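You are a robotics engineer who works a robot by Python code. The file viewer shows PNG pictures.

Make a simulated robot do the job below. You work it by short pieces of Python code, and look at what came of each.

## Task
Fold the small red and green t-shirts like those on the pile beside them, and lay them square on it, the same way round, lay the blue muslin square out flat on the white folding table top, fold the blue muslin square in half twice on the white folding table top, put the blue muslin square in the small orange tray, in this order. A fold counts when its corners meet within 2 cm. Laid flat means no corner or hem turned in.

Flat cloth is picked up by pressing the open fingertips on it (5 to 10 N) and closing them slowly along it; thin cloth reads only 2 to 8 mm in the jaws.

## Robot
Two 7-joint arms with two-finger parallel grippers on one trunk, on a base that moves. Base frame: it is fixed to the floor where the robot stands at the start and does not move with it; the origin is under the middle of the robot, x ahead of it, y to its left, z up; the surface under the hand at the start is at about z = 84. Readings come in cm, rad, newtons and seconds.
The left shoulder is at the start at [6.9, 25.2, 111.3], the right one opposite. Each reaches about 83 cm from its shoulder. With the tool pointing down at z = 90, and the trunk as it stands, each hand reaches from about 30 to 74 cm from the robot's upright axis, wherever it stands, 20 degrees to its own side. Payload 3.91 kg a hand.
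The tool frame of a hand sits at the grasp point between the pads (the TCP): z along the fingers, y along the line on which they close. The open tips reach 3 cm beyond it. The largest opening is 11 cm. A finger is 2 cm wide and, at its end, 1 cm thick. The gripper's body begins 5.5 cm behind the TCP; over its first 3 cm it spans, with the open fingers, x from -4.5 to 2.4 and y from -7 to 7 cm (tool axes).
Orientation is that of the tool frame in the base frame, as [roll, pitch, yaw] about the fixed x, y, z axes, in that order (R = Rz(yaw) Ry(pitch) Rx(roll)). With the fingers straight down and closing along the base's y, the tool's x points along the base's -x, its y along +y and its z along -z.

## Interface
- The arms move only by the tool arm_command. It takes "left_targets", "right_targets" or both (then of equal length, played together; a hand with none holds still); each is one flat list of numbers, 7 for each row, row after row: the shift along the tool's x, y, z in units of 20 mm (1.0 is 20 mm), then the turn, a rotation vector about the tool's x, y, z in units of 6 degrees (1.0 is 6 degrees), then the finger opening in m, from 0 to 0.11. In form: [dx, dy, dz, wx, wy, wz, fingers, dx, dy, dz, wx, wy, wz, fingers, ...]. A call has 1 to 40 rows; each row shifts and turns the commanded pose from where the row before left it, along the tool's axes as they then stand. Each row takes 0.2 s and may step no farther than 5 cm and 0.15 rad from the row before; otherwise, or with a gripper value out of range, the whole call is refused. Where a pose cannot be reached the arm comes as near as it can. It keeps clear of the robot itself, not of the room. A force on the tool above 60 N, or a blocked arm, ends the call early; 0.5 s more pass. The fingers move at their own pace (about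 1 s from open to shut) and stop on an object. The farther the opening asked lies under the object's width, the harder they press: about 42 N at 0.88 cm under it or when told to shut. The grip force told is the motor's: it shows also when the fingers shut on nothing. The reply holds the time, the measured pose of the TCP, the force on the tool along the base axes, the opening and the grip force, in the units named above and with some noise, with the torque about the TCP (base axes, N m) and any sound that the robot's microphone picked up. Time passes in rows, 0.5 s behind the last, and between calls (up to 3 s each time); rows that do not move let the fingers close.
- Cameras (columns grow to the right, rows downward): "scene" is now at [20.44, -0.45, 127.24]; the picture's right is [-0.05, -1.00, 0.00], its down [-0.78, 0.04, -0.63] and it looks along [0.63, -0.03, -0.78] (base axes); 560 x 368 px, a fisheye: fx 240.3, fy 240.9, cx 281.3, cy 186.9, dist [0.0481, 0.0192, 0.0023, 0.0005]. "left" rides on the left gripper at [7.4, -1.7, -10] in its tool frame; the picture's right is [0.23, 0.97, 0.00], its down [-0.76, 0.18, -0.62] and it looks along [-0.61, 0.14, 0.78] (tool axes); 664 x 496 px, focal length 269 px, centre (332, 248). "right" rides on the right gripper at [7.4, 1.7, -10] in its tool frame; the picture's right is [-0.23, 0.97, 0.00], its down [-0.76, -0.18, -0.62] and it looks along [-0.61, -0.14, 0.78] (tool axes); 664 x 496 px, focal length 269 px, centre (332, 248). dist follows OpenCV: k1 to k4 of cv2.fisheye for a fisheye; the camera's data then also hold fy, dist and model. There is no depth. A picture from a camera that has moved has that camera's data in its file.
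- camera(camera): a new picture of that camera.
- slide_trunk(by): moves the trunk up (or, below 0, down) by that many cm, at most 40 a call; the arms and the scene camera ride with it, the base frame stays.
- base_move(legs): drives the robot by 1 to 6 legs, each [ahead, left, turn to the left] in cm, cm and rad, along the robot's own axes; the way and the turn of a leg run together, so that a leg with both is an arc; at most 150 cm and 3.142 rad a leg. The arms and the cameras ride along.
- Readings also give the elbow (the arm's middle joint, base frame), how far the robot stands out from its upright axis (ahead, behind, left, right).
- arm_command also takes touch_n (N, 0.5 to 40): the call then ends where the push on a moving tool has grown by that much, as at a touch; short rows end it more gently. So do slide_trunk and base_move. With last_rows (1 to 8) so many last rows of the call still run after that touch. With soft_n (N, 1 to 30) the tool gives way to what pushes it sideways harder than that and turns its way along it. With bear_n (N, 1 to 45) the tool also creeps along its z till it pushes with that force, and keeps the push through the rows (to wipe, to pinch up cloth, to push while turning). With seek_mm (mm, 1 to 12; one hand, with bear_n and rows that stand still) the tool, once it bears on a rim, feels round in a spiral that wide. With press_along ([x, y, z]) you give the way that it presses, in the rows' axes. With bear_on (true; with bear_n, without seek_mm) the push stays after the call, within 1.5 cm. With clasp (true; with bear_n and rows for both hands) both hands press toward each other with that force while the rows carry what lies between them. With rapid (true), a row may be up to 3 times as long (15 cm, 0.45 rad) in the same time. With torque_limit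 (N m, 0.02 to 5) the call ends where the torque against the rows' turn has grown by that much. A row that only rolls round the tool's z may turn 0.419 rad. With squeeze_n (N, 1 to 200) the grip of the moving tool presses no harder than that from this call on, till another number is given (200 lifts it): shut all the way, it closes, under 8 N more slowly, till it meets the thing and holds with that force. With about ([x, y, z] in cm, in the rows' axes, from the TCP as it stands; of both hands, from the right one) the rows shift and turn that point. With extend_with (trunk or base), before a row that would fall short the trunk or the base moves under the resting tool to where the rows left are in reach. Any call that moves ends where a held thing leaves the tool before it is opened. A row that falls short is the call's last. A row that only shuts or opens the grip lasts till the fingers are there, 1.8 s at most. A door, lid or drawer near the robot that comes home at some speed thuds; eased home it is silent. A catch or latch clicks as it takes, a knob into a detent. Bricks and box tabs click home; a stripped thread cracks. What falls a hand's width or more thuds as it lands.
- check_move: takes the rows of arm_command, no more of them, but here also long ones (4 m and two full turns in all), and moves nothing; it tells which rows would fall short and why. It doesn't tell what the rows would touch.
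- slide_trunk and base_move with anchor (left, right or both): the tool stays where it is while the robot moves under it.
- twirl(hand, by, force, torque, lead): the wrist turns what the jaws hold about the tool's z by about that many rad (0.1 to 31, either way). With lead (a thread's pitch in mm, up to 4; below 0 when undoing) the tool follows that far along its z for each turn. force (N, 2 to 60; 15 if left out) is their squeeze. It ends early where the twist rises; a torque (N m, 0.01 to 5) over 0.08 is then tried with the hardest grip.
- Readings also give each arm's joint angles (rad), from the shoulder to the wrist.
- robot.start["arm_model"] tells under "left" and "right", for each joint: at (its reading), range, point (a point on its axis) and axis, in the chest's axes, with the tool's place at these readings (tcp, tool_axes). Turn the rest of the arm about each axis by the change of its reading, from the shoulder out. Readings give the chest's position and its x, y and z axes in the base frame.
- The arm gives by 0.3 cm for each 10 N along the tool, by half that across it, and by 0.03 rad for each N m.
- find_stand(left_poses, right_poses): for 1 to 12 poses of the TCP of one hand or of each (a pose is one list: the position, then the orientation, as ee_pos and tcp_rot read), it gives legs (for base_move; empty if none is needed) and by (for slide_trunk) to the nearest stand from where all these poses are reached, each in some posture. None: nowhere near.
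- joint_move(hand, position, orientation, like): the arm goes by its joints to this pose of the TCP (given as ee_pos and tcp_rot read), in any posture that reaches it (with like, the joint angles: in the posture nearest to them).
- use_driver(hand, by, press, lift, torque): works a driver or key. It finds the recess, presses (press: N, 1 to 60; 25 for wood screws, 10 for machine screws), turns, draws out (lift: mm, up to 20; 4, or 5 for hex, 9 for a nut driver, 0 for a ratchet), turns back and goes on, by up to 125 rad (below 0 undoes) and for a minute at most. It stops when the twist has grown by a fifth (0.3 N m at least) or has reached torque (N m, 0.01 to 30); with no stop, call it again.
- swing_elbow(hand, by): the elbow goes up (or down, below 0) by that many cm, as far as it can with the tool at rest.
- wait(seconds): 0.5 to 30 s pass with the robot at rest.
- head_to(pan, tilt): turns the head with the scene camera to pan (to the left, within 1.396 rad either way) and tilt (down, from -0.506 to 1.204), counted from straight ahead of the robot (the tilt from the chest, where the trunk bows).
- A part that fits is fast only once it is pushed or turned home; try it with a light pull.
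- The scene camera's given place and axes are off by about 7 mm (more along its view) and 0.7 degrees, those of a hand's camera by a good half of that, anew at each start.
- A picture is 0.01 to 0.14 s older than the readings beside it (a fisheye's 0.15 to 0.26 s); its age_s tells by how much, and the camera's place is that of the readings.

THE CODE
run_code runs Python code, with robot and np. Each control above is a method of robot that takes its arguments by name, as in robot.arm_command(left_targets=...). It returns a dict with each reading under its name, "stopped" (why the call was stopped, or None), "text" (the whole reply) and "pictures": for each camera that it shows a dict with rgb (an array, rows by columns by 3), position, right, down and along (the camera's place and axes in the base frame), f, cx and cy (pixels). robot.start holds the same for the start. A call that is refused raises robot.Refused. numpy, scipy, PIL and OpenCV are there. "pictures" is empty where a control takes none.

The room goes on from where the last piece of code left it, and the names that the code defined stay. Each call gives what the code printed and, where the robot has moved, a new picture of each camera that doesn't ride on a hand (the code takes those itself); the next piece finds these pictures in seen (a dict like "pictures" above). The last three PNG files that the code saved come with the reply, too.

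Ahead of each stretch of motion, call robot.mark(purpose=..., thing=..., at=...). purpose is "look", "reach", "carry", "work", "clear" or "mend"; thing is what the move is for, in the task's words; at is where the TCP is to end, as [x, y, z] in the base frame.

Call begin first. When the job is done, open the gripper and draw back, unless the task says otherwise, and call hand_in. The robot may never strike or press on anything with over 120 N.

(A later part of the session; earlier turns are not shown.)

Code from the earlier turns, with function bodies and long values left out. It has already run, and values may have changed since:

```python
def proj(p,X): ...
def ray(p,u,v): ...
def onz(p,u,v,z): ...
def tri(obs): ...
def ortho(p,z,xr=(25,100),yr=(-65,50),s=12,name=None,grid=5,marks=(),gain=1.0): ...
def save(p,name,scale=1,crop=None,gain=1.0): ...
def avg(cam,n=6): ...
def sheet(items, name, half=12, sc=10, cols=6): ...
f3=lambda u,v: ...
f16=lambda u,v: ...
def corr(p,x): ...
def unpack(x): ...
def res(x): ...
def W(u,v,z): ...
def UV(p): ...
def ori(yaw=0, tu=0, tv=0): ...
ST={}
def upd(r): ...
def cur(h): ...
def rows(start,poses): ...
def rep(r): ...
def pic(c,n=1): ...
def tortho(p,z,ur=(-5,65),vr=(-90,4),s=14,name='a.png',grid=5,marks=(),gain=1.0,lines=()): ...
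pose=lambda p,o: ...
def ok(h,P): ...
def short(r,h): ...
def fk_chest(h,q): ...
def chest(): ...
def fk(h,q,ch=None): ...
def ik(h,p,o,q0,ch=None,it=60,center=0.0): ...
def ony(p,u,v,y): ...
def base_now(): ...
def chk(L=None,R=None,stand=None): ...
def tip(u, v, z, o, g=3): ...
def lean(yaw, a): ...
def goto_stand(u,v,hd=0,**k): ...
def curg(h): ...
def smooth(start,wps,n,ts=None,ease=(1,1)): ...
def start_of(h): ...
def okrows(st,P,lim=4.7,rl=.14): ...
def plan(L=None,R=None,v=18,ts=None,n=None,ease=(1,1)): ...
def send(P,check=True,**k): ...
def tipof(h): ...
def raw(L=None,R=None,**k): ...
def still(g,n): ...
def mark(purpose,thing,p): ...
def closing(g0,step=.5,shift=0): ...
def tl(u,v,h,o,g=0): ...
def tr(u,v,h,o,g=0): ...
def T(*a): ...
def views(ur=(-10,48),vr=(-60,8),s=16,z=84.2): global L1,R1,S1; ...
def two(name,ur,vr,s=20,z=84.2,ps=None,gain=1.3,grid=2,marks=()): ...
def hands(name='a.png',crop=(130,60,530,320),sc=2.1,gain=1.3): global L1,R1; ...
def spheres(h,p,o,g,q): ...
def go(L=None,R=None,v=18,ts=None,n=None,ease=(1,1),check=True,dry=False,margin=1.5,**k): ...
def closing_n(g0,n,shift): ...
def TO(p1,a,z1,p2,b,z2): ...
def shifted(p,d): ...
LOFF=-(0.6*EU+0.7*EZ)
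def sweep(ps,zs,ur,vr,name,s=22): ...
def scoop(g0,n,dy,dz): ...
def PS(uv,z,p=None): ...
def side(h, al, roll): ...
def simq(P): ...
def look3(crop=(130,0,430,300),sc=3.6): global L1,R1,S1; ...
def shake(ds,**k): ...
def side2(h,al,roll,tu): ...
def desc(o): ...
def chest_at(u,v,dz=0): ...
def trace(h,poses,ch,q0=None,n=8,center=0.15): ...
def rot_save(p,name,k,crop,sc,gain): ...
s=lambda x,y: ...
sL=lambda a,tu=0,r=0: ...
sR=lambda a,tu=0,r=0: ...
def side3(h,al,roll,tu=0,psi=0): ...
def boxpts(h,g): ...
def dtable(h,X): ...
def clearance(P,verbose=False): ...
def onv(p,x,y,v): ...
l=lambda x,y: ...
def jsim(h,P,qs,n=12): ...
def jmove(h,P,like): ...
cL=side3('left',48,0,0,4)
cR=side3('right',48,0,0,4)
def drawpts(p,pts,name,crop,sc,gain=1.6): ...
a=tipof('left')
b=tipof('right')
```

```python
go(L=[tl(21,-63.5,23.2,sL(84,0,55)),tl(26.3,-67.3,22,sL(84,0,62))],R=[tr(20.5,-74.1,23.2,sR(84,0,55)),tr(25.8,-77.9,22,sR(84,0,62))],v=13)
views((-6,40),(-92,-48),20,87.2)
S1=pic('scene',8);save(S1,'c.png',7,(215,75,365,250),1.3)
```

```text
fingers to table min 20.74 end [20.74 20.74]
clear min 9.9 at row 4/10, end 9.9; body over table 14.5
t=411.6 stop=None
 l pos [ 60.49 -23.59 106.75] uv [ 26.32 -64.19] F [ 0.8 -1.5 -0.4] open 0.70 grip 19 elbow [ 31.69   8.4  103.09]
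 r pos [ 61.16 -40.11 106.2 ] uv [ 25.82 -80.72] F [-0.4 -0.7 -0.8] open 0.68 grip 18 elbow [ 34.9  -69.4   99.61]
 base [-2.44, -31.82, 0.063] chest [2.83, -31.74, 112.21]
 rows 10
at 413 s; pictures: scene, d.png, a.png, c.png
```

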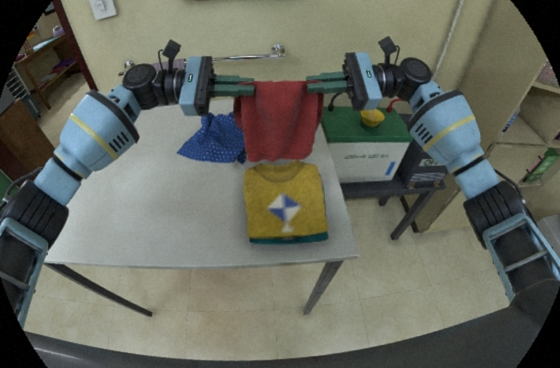

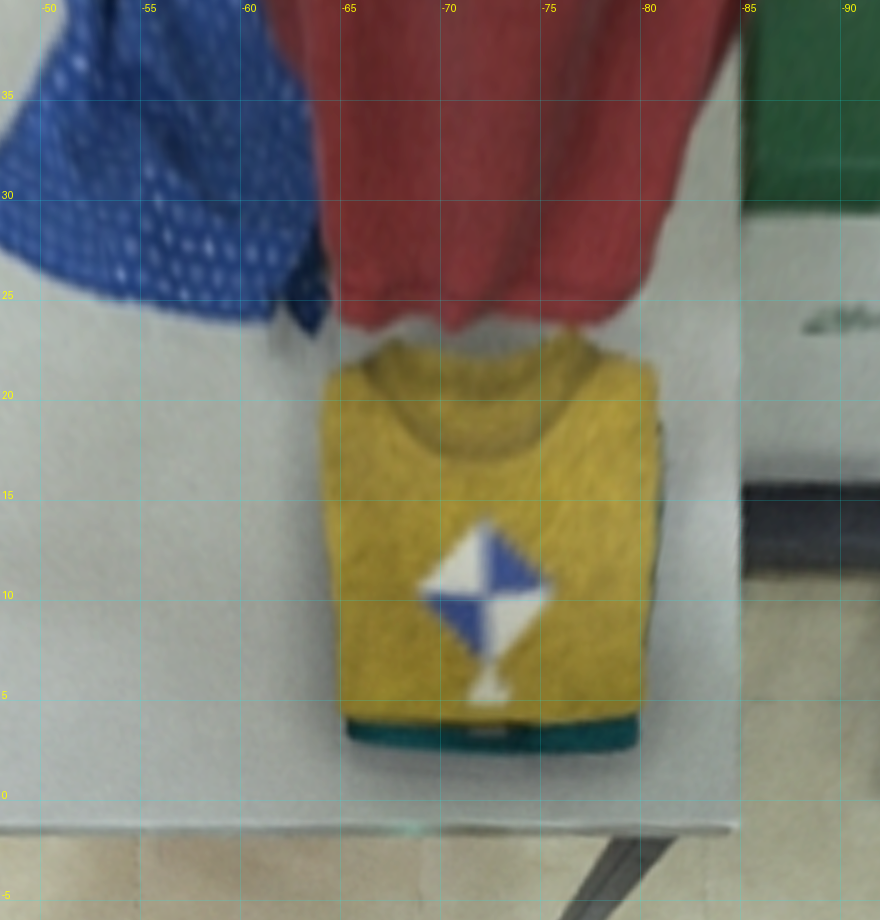

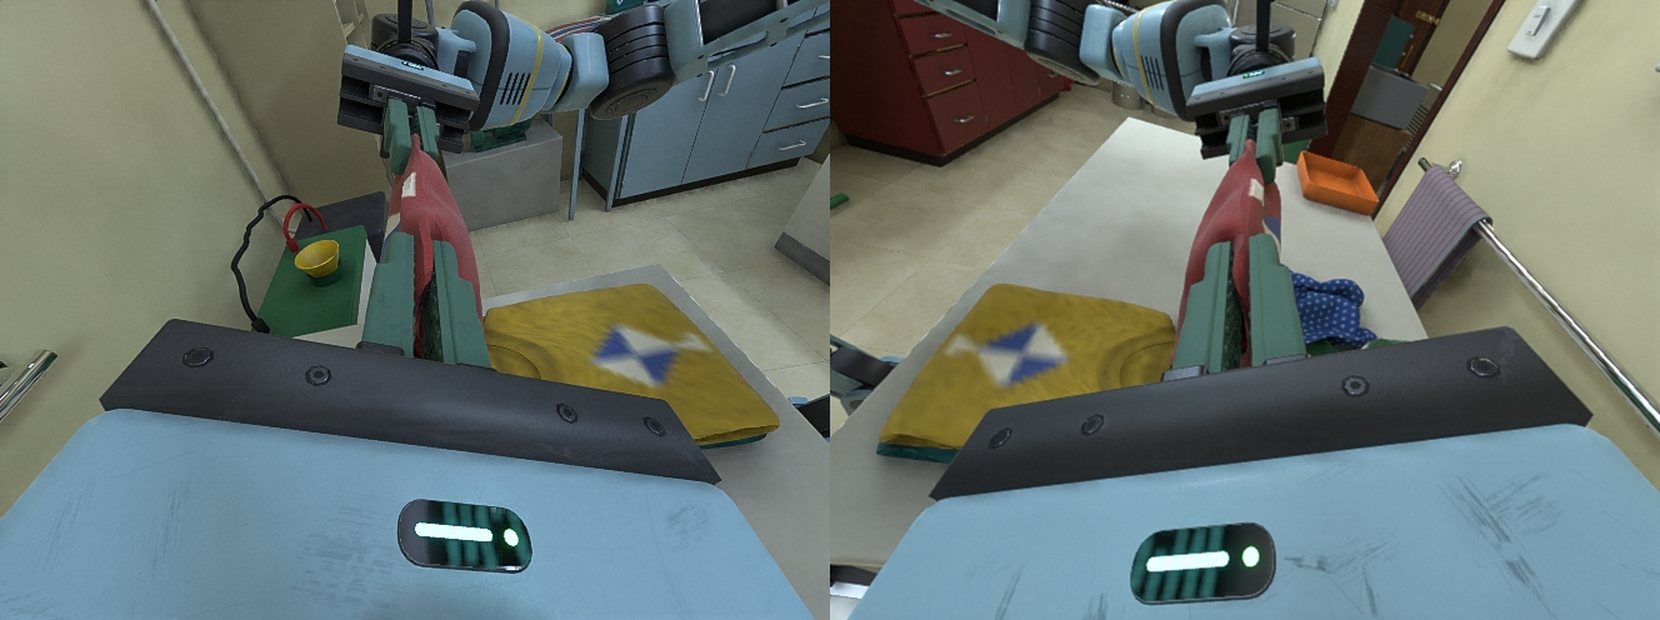

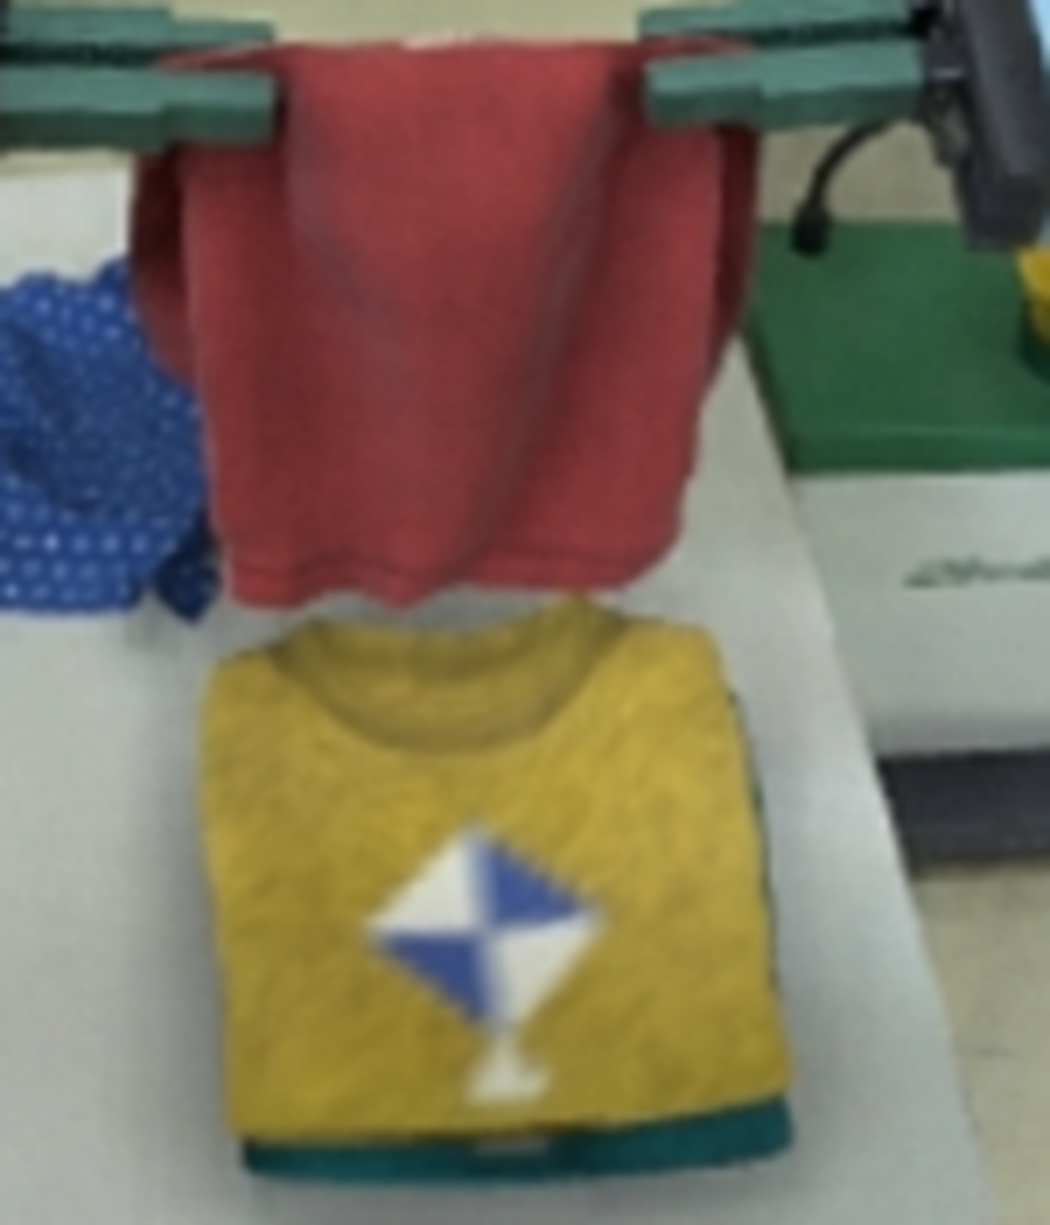

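```python
def both(pts,vl=-67.3,vr=-77.9,du=.5,g=0):
    return dict(L=[tl(u+du,vl,h,sL(a,0,r),g) for u,h,a,r in pts],R=[tr(u,vr,h,sR(a,0,r),g) for u,h,a,r in pts])
go(**both([(27.8,20.4,84,66),(22.5,19.6,84,64),(17,17.2,82,56)]),v=10,ease=(1,0))
views((-6,40),(-92,-48),20,87.2)
S1=pic('scene',8);save(S1,'c.png',7,(215,75,365,250),1.3)
```

```text
fingers to table min 15.93 end [15.93 15.93]
clear min 9.9 at row 10/10, end 9.9; body over table 9.8
t=415.2 stop=None
 l pos [ 51.68 -24.31 102.13] uv [ 17.48 -64.28] F [ 0.8 -1.8 -0.5] open 0.70 grip 19 elbow [26.79 13.5  98.81]
 r pos [ 52.41 -40.82 101.34] uv [ 17.04 -80.8 ] F [ 0.1 -0.4 -0.7] open 0.68 grip 18 elbow [ 28.7  -75.51  94.98]
 base [-2.44, -31.82, 0.063] chest [2.84, -31.72, 112.09]
 rows 10
at 416 s; pictures: scene, d.png, a.png, c.png
```

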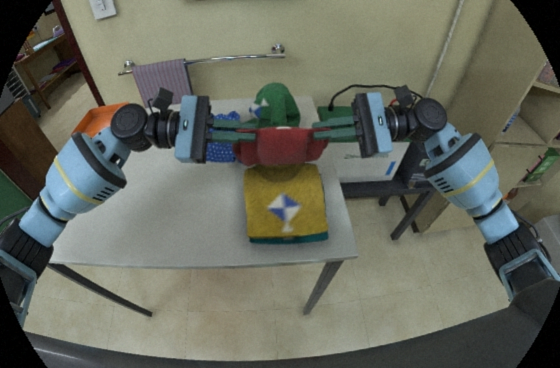

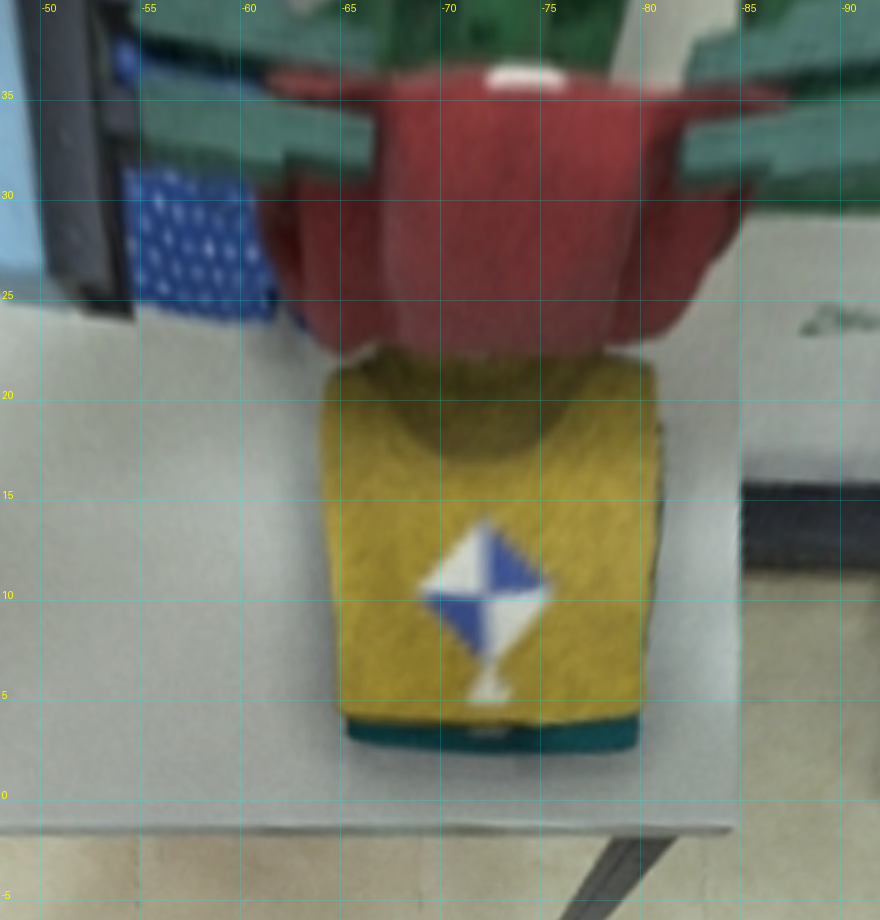

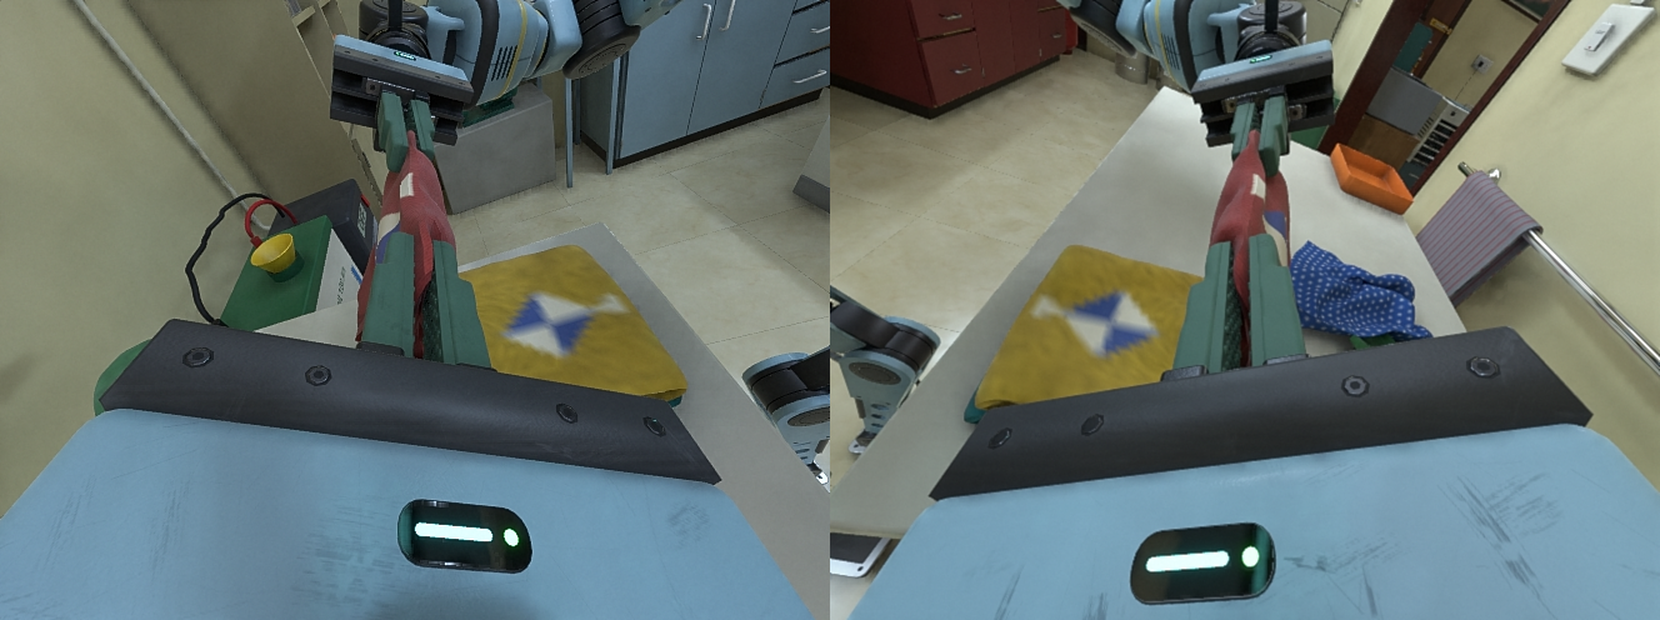

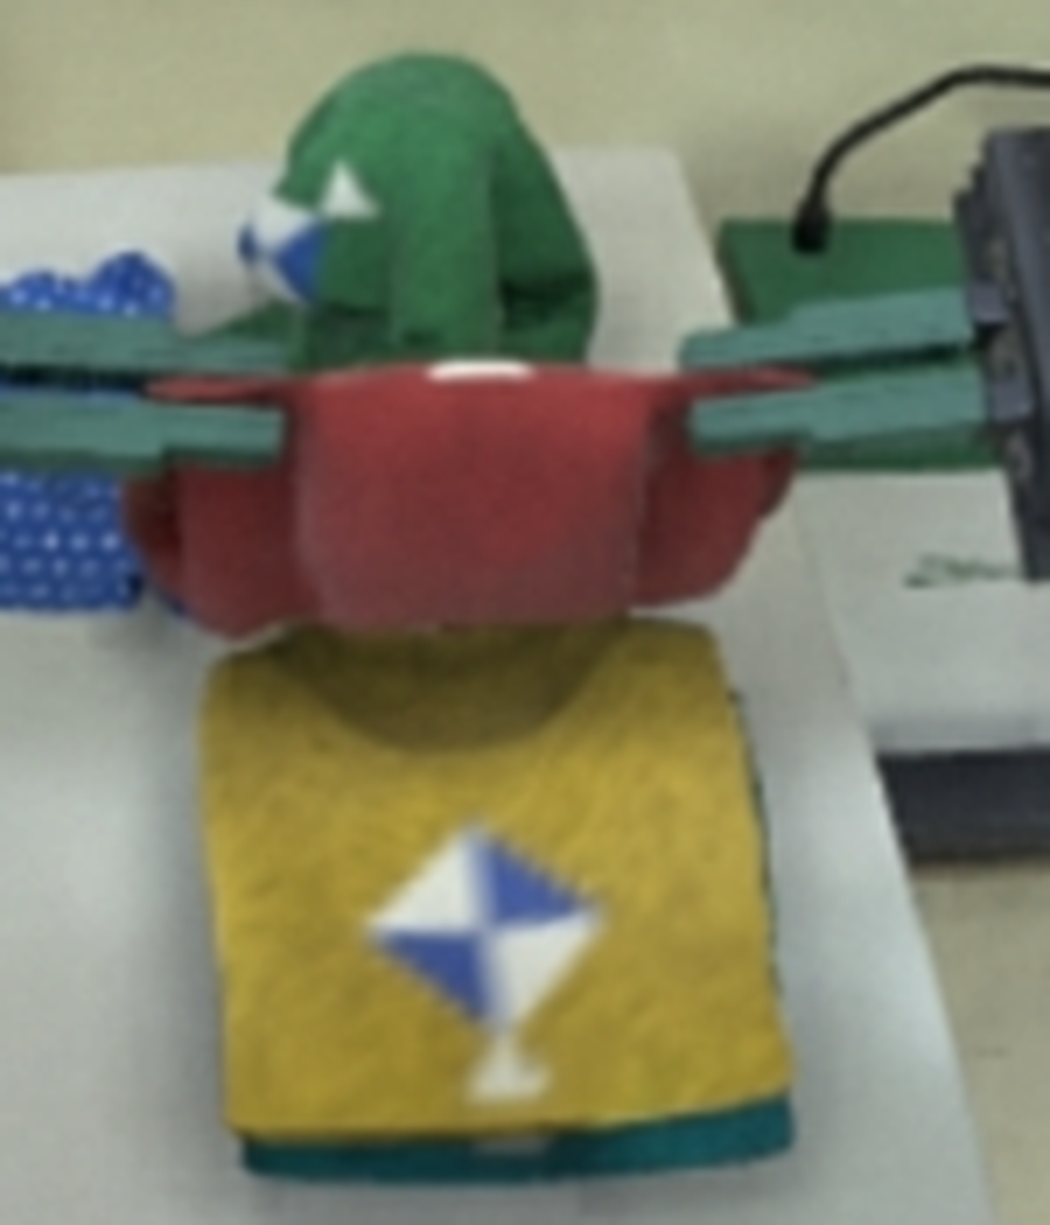

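```python
go(**both([(12,13.2,78,44),(8,8.8,72,24),(5.8,5.5,68,2)]),v=11,ease=(0,1))
views((-6,34),(-92,-52),22,89)
```

```text
fingers to table min 4.64 end [4.64 4.64]
clear min 9.4 at row 12/12, end 9.4; body over table 2.2
t=418.4 stop=None
 l pos [ 40.61 -25.27  91.11] uv [  6.37 -64.45] F [ 1.2 -1.2 -0.3] open 0.70 grip 19 elbow [21.19 17.1  96.21]
 r pos [ 41.22 -41.52  90.39] uv [  5.83 -80.71] F [ 0.1 -1.  -0.1] open 0.65 grip 18 elbow [ 20.5  -80.1   92.11]
 base [-2.44, -31.82, 0.063] chest [2.85, -31.74, 112.21]
 rows 12
at 418 s; pictures: scene, d.png, a.png
```

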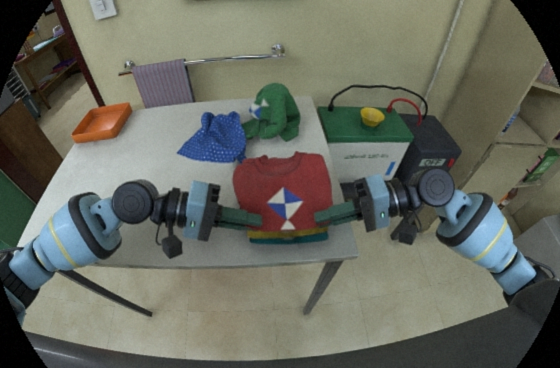

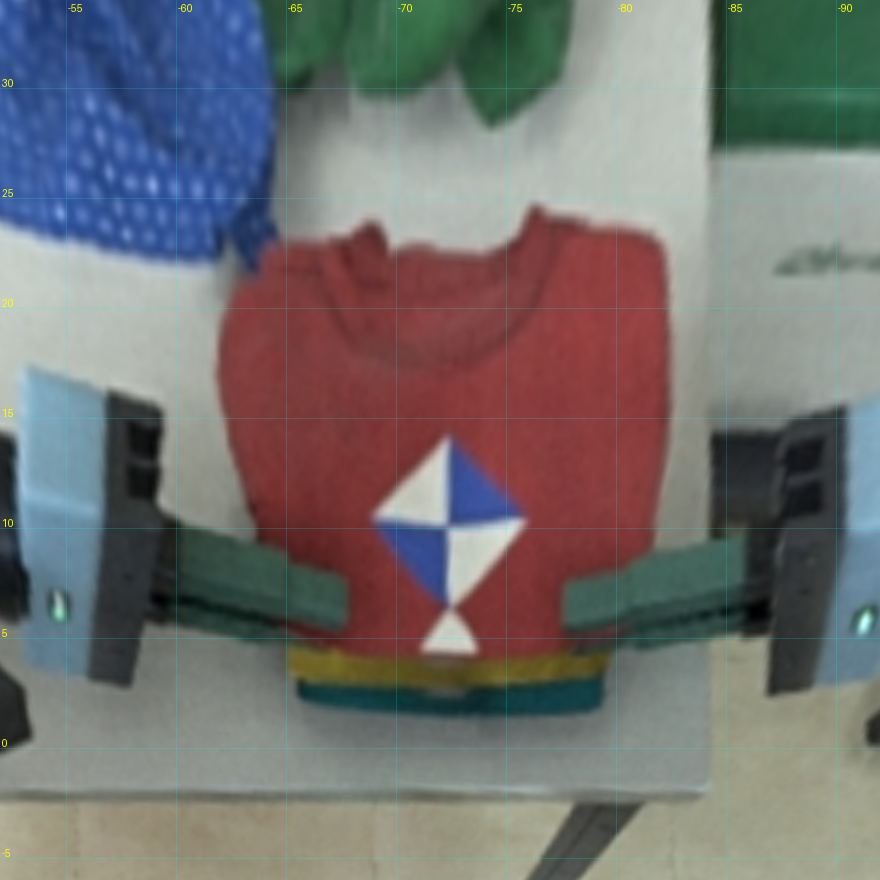

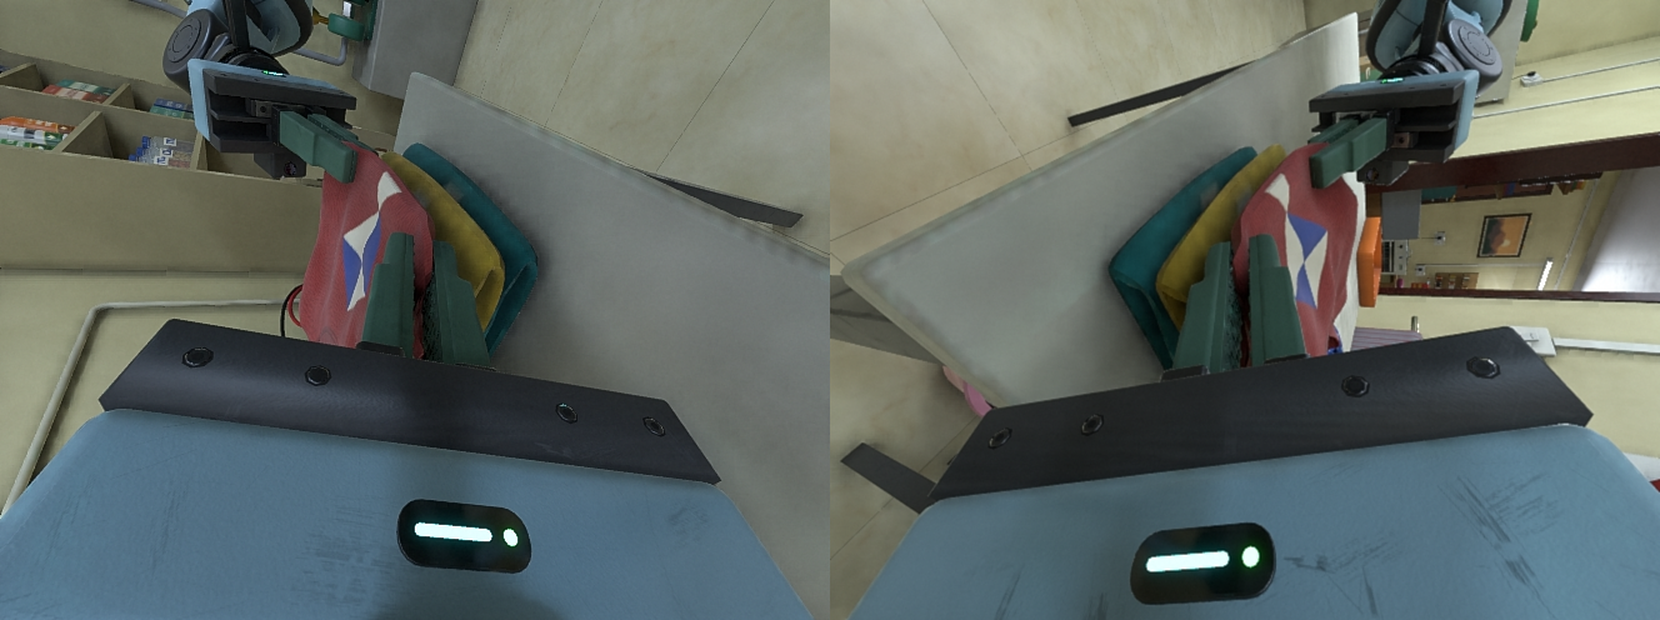

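```python
mark('clear','red t-shirt on the pile',tl(7,-59,9,sL(55),3))
go(L=[tl(6.2,-67.3,5.2,sL(68),0),tl(6.2,-67.3,5.8,sL(68),2.4),tl(6.2,-64.5,6.2,sL(68),2.8),tl(6.2,-61,7,sL(66),3),tl(8,-58.5,9.5,sL(55,0,-12),3)],
   R=[tr(5.7,-77.9,5.2,sR(68),0),tr(5.7,-77.9,5.8,sR(68),2.4),tr(5.7,-80.7,6.2,sR(68),2.8),tr(5.7,-84,7,sR(66),3),tr(7.5,-86.5,9.5,sR(55,0,-12),3)],ts=[.5,1.9,2.8,3.6,4.6],n=14)
views((-6,34),(-92,-52),22,90)
```

```text
fingers to table min 3.87 end [7.43 7.84]
clear min 8.5 at row 6/14, end 24.6; body over table 2.0
t=421.7 stop=None
 l pos [ 41.61 -16.77  95.76] uv [  7.97 -56.05] F [ 0.8 -0.9 -0.1] open 3.05 grip 0 elbow [ 19.51  20.8  101.4 ]
 r pos [ 43.41 -49.66  94.96] uv [  7.43 -88.98] F [-0.4 -1.1 -0.5] open 3.05 grip 0 elbow [ 21.01 -83.3   97.2 ]
 base [-2.44, -31.82, 0.063] chest [2.82, -31.74, 112.21]
 rows 14
at 422 s; pictures: scene, d.png, a.png
```

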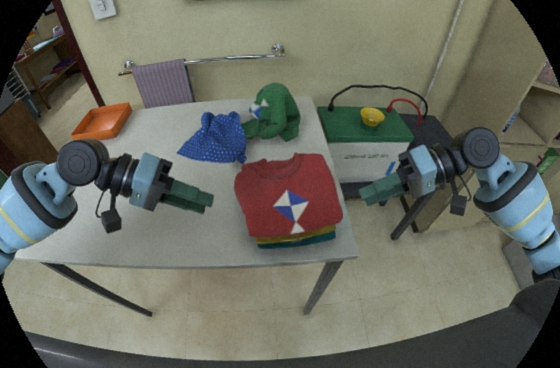

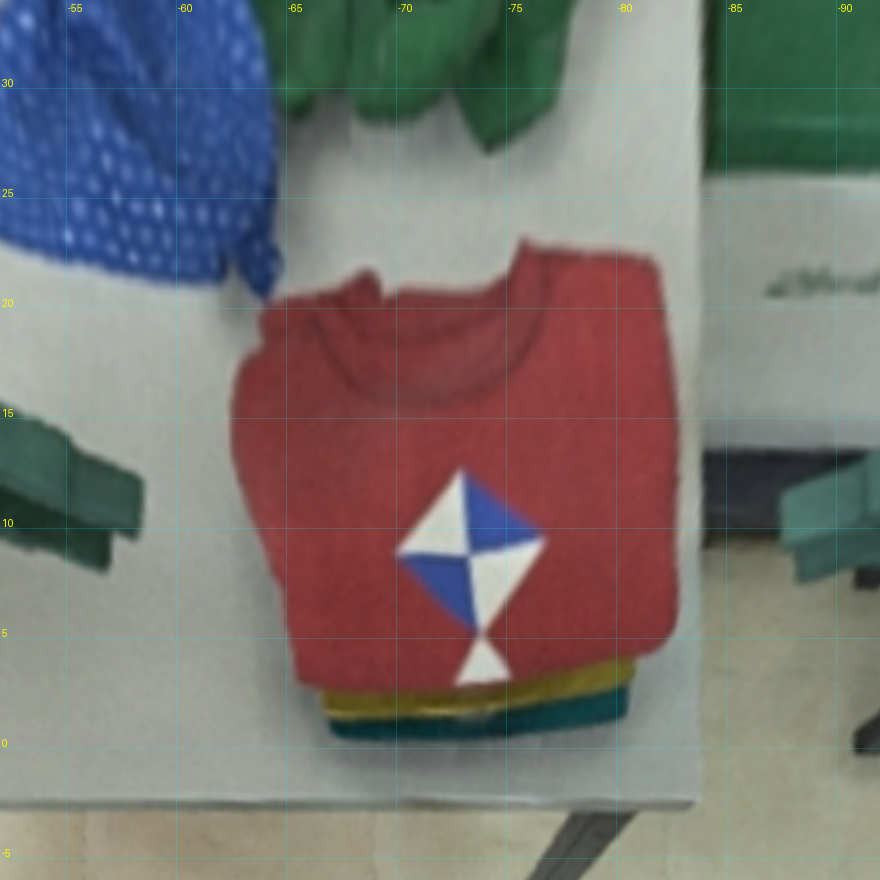

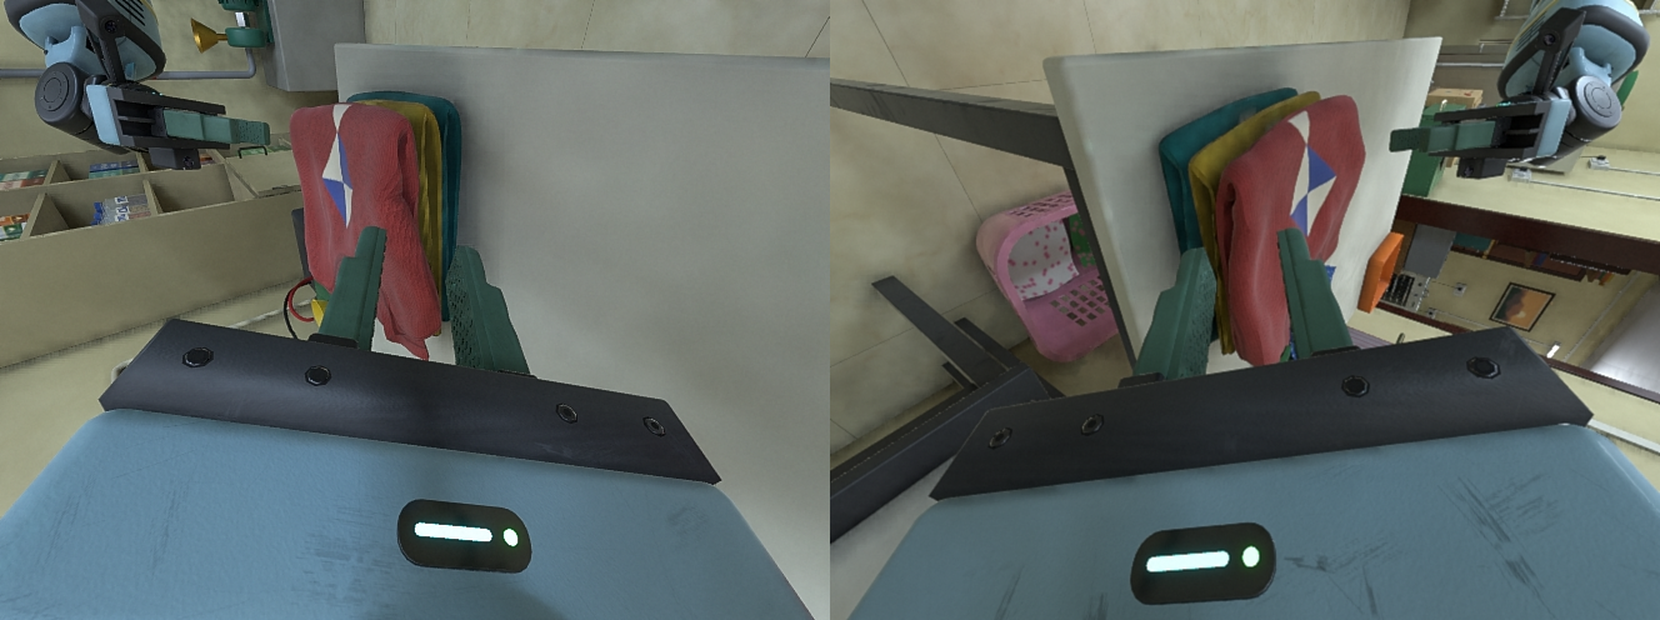

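```python
S1=pic('scene',8);R1=pic('right',4);L1=pic('left',4)
rot_save(L1,'a.png',90,(220,50,400,300),5.5,1.5);rot_save(R1,'b.png',-90,(250,50,440,310),5.5,1.6)
save(S1,'c.png',9,(220,140,360,260),1.3)
```

```text
at 422 s; pictures: a.png, b.png, c.png
```

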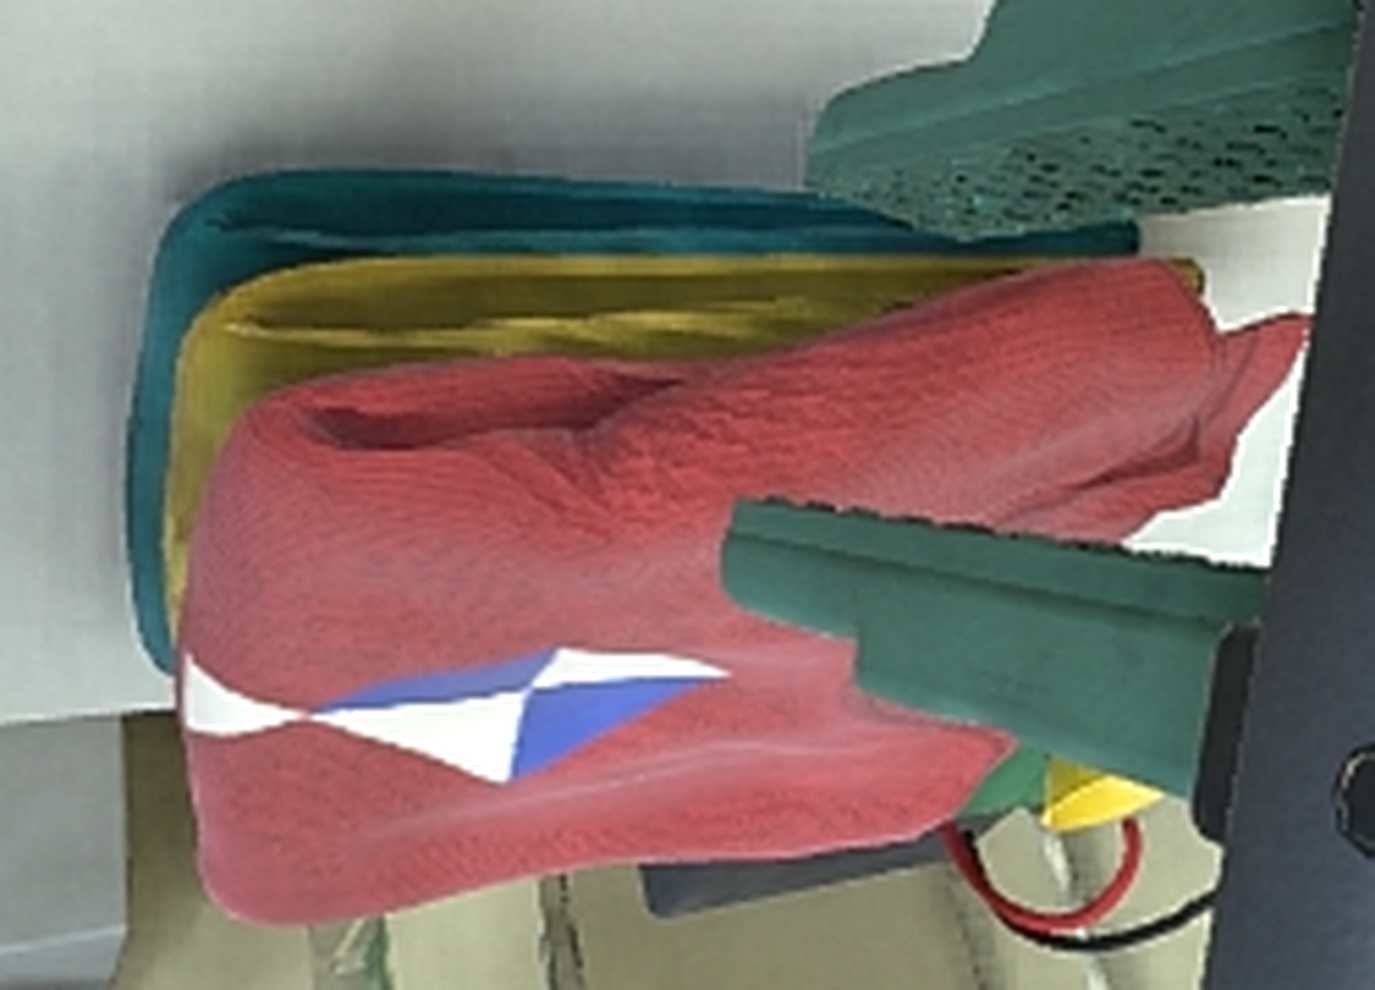

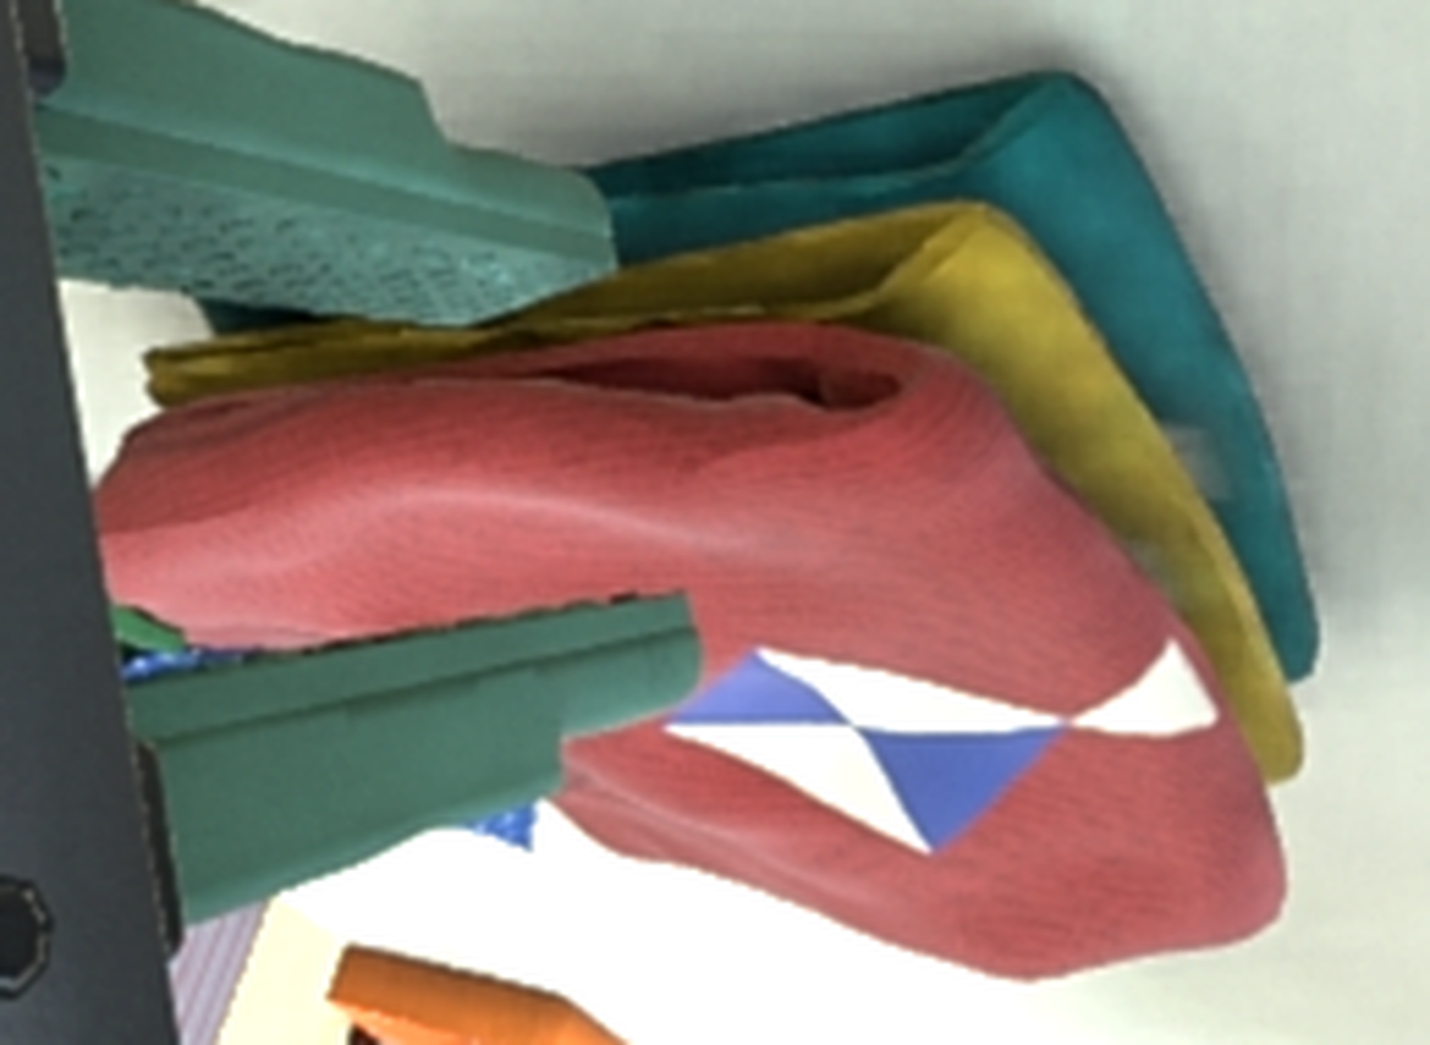

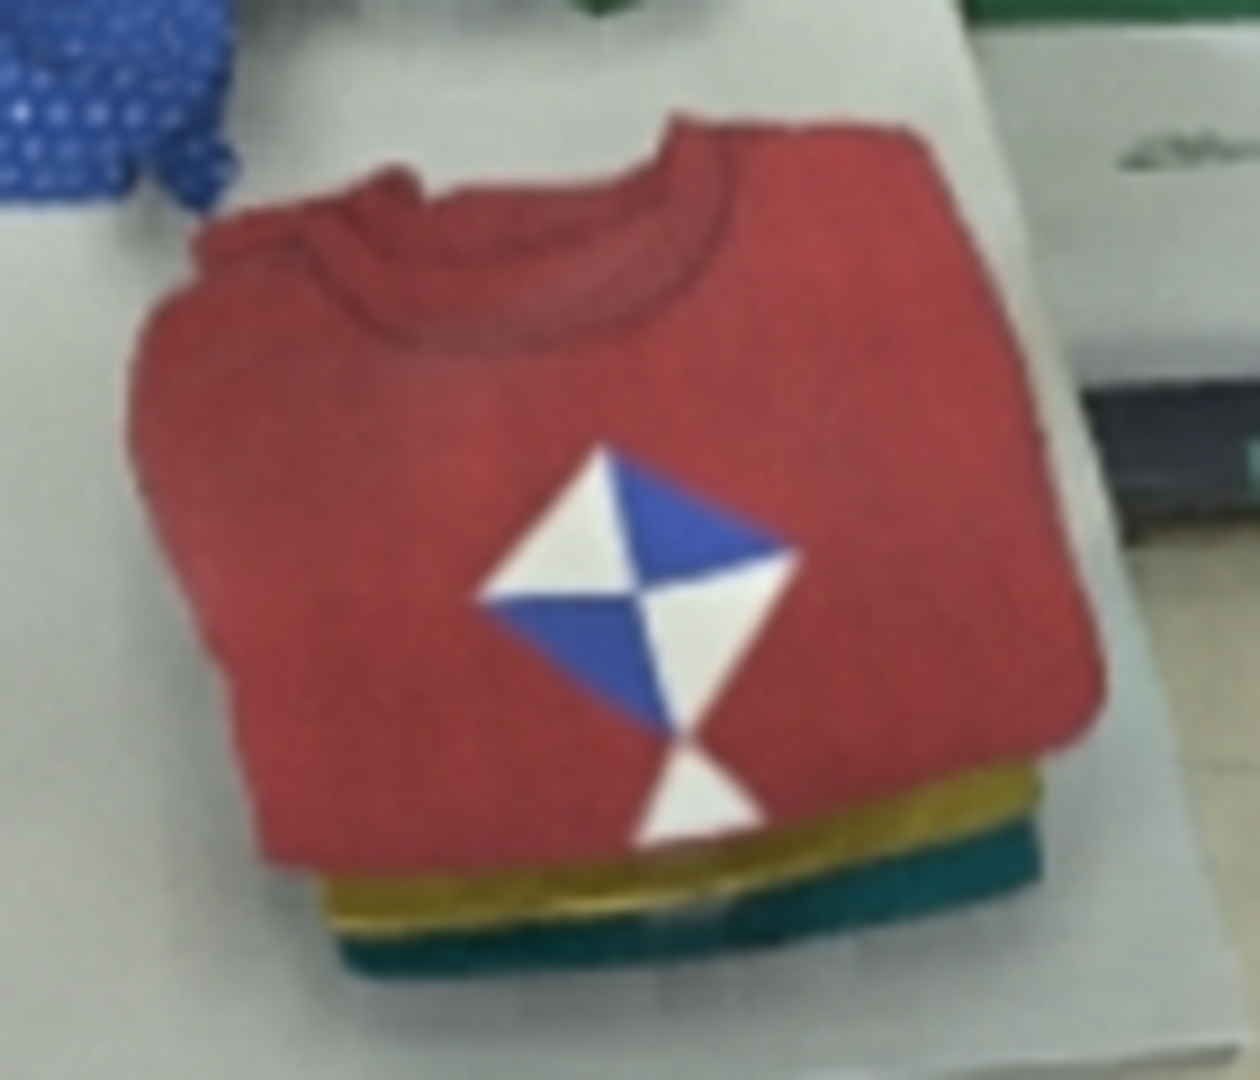

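```python
Ls=shifted(L1,LOFF)
l=lambda x,y:(Ls,400-y/5.5,50+x/5.5); s=lambda x,y:(S1,220+x/9,140+y/9); r=lambda x,y:(R1,250+y/5.5,310-x/5.5)
for n,a in dict(shoulderL=(l(1165,262),s(155,305)),hemL=(l(1305,318),s(195,240)),foldL=(l(265,410),s(262,855)),kite=(l(530,688),s(640,595)),kiteR=(r(853,724),s(640,595)),kiteLR=(l(530,688),r(853,724)),
    foldR=(r(930,380),s(1095,725)),yelR=(r(985,215),s(1040,790)),tealR=(r(1065,85),s(1040,860)),yelL=(l(215,320),s(325,915)),tealL=(l(200,220),s(345,955)),shoulderR=(r(95,510),s(920,135))).items(): print(n,T(*a))
print('yellow far L',[onv(*l(1200,268),v) for v in(-63,-64,-65)]);print('yellow far R',[onv(*r(148,375),v) for v in(-79,-80,-81)]);print('red far R',[onv(*r(125,435),v) for v in(-80,-81,-82)])
```

```text
shoulderL (array([ 18.51, -62.96,  87.72]), array([0.74, 0.74]))
hemL (array([ 21.67, -63.61,  87.83]), array([0.11, 0.11]))
foldL (array([  3.47, -65.52,  89.18]), array([0.01, 0.01]))
kite (array([  8.85, -73.48,  89.78]), array([0.11, 0.11]))
kiteR (array([  8.59, -73.44,  90.19]), array([0.13, 0.13]))
kiteLR (array([  8.82, -73.04,  90.05]), array([0.04, 0.04]))
foldR (array([  5.  , -82.46,  89.74]), array([0.17, 0.17]))
yelR (array([  5.04, -81.92,  86.74]), array([0.01, 0.01]))
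tealR (array([  4.27, -82.17,  84.82]), array([0.03, 0.03]))
yelL (array([  3.18, -66.58,  86.97]), array([0.01, 0.01]))
tealL (array([  3.17, -66.85,  84.98]), array([0.03, 0.03]))
shoulderR (array([ 20.3 , -81.39,  91.16]), array([0.26, 0.26]))
yellow far L [array([ 18.69, -63.  ,   3.69]), array([ 19.93, -64.  ,   2.78]), array([ 21.17, -65.  ,   1.87])]
yellow far R [array([ 23.6 , -79.  ,   2.21]), array([ 22.26, -80.  ,   3.05]), array([ 20.93, -81.  ,   3.89])]
red far R [array([ 22.06, -80.  ,   4.61]), array([ 20.74, -81.  ,   5.35]), array([ 19.42, -82.  ,   6.1 ])]
at 422 s; pictures: none, as the robot has not moved
```

```python
mark('mend','red t-shirt left shoulder corner',tl(20,-62,4.5,sL(55),3))
go(L=[tl(15,-58,9,sL(55,0,-5),3),tl(22,-58.5,7,sL(55,0,0),3.5)],R=[tr(8,-84,12,sR(42,0,-12),1.5),tr(8,-79,12,sR(30,0,-12),0)])
views((-6,34),(-92,-52),22,89)
rot_save(L1,'b.png',-90,(220,0,450,260),5,1.5)
```

```text
fingers to table min 4.85 end [ 4.85 11.51]
clear min 21.9 at row 6/6, end 21.9; body over table 6.2
t=423.3 stop=None
 l pos [ 55.52 -15.85  93.15] uv [ 21.91 -56.12] F [ 0.8 -1.1 -0.2] open 3.45 grip 0 elbow [ 27.2   13.91 100.59]
 r pos [ 43.41 -41.17  98.43] uv [  8.04 -80.51] F [-0.1 -1.1 -0.3] open 0.00 grip 33 elbow [ 32.11 -75.09 100.48]
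 base [-2.44, -31.82, 0.063] chest [2.83, -31.71, 112.14]
 rows 6
at 423 s; pictures: scene, d.png, a.png, b.png
```

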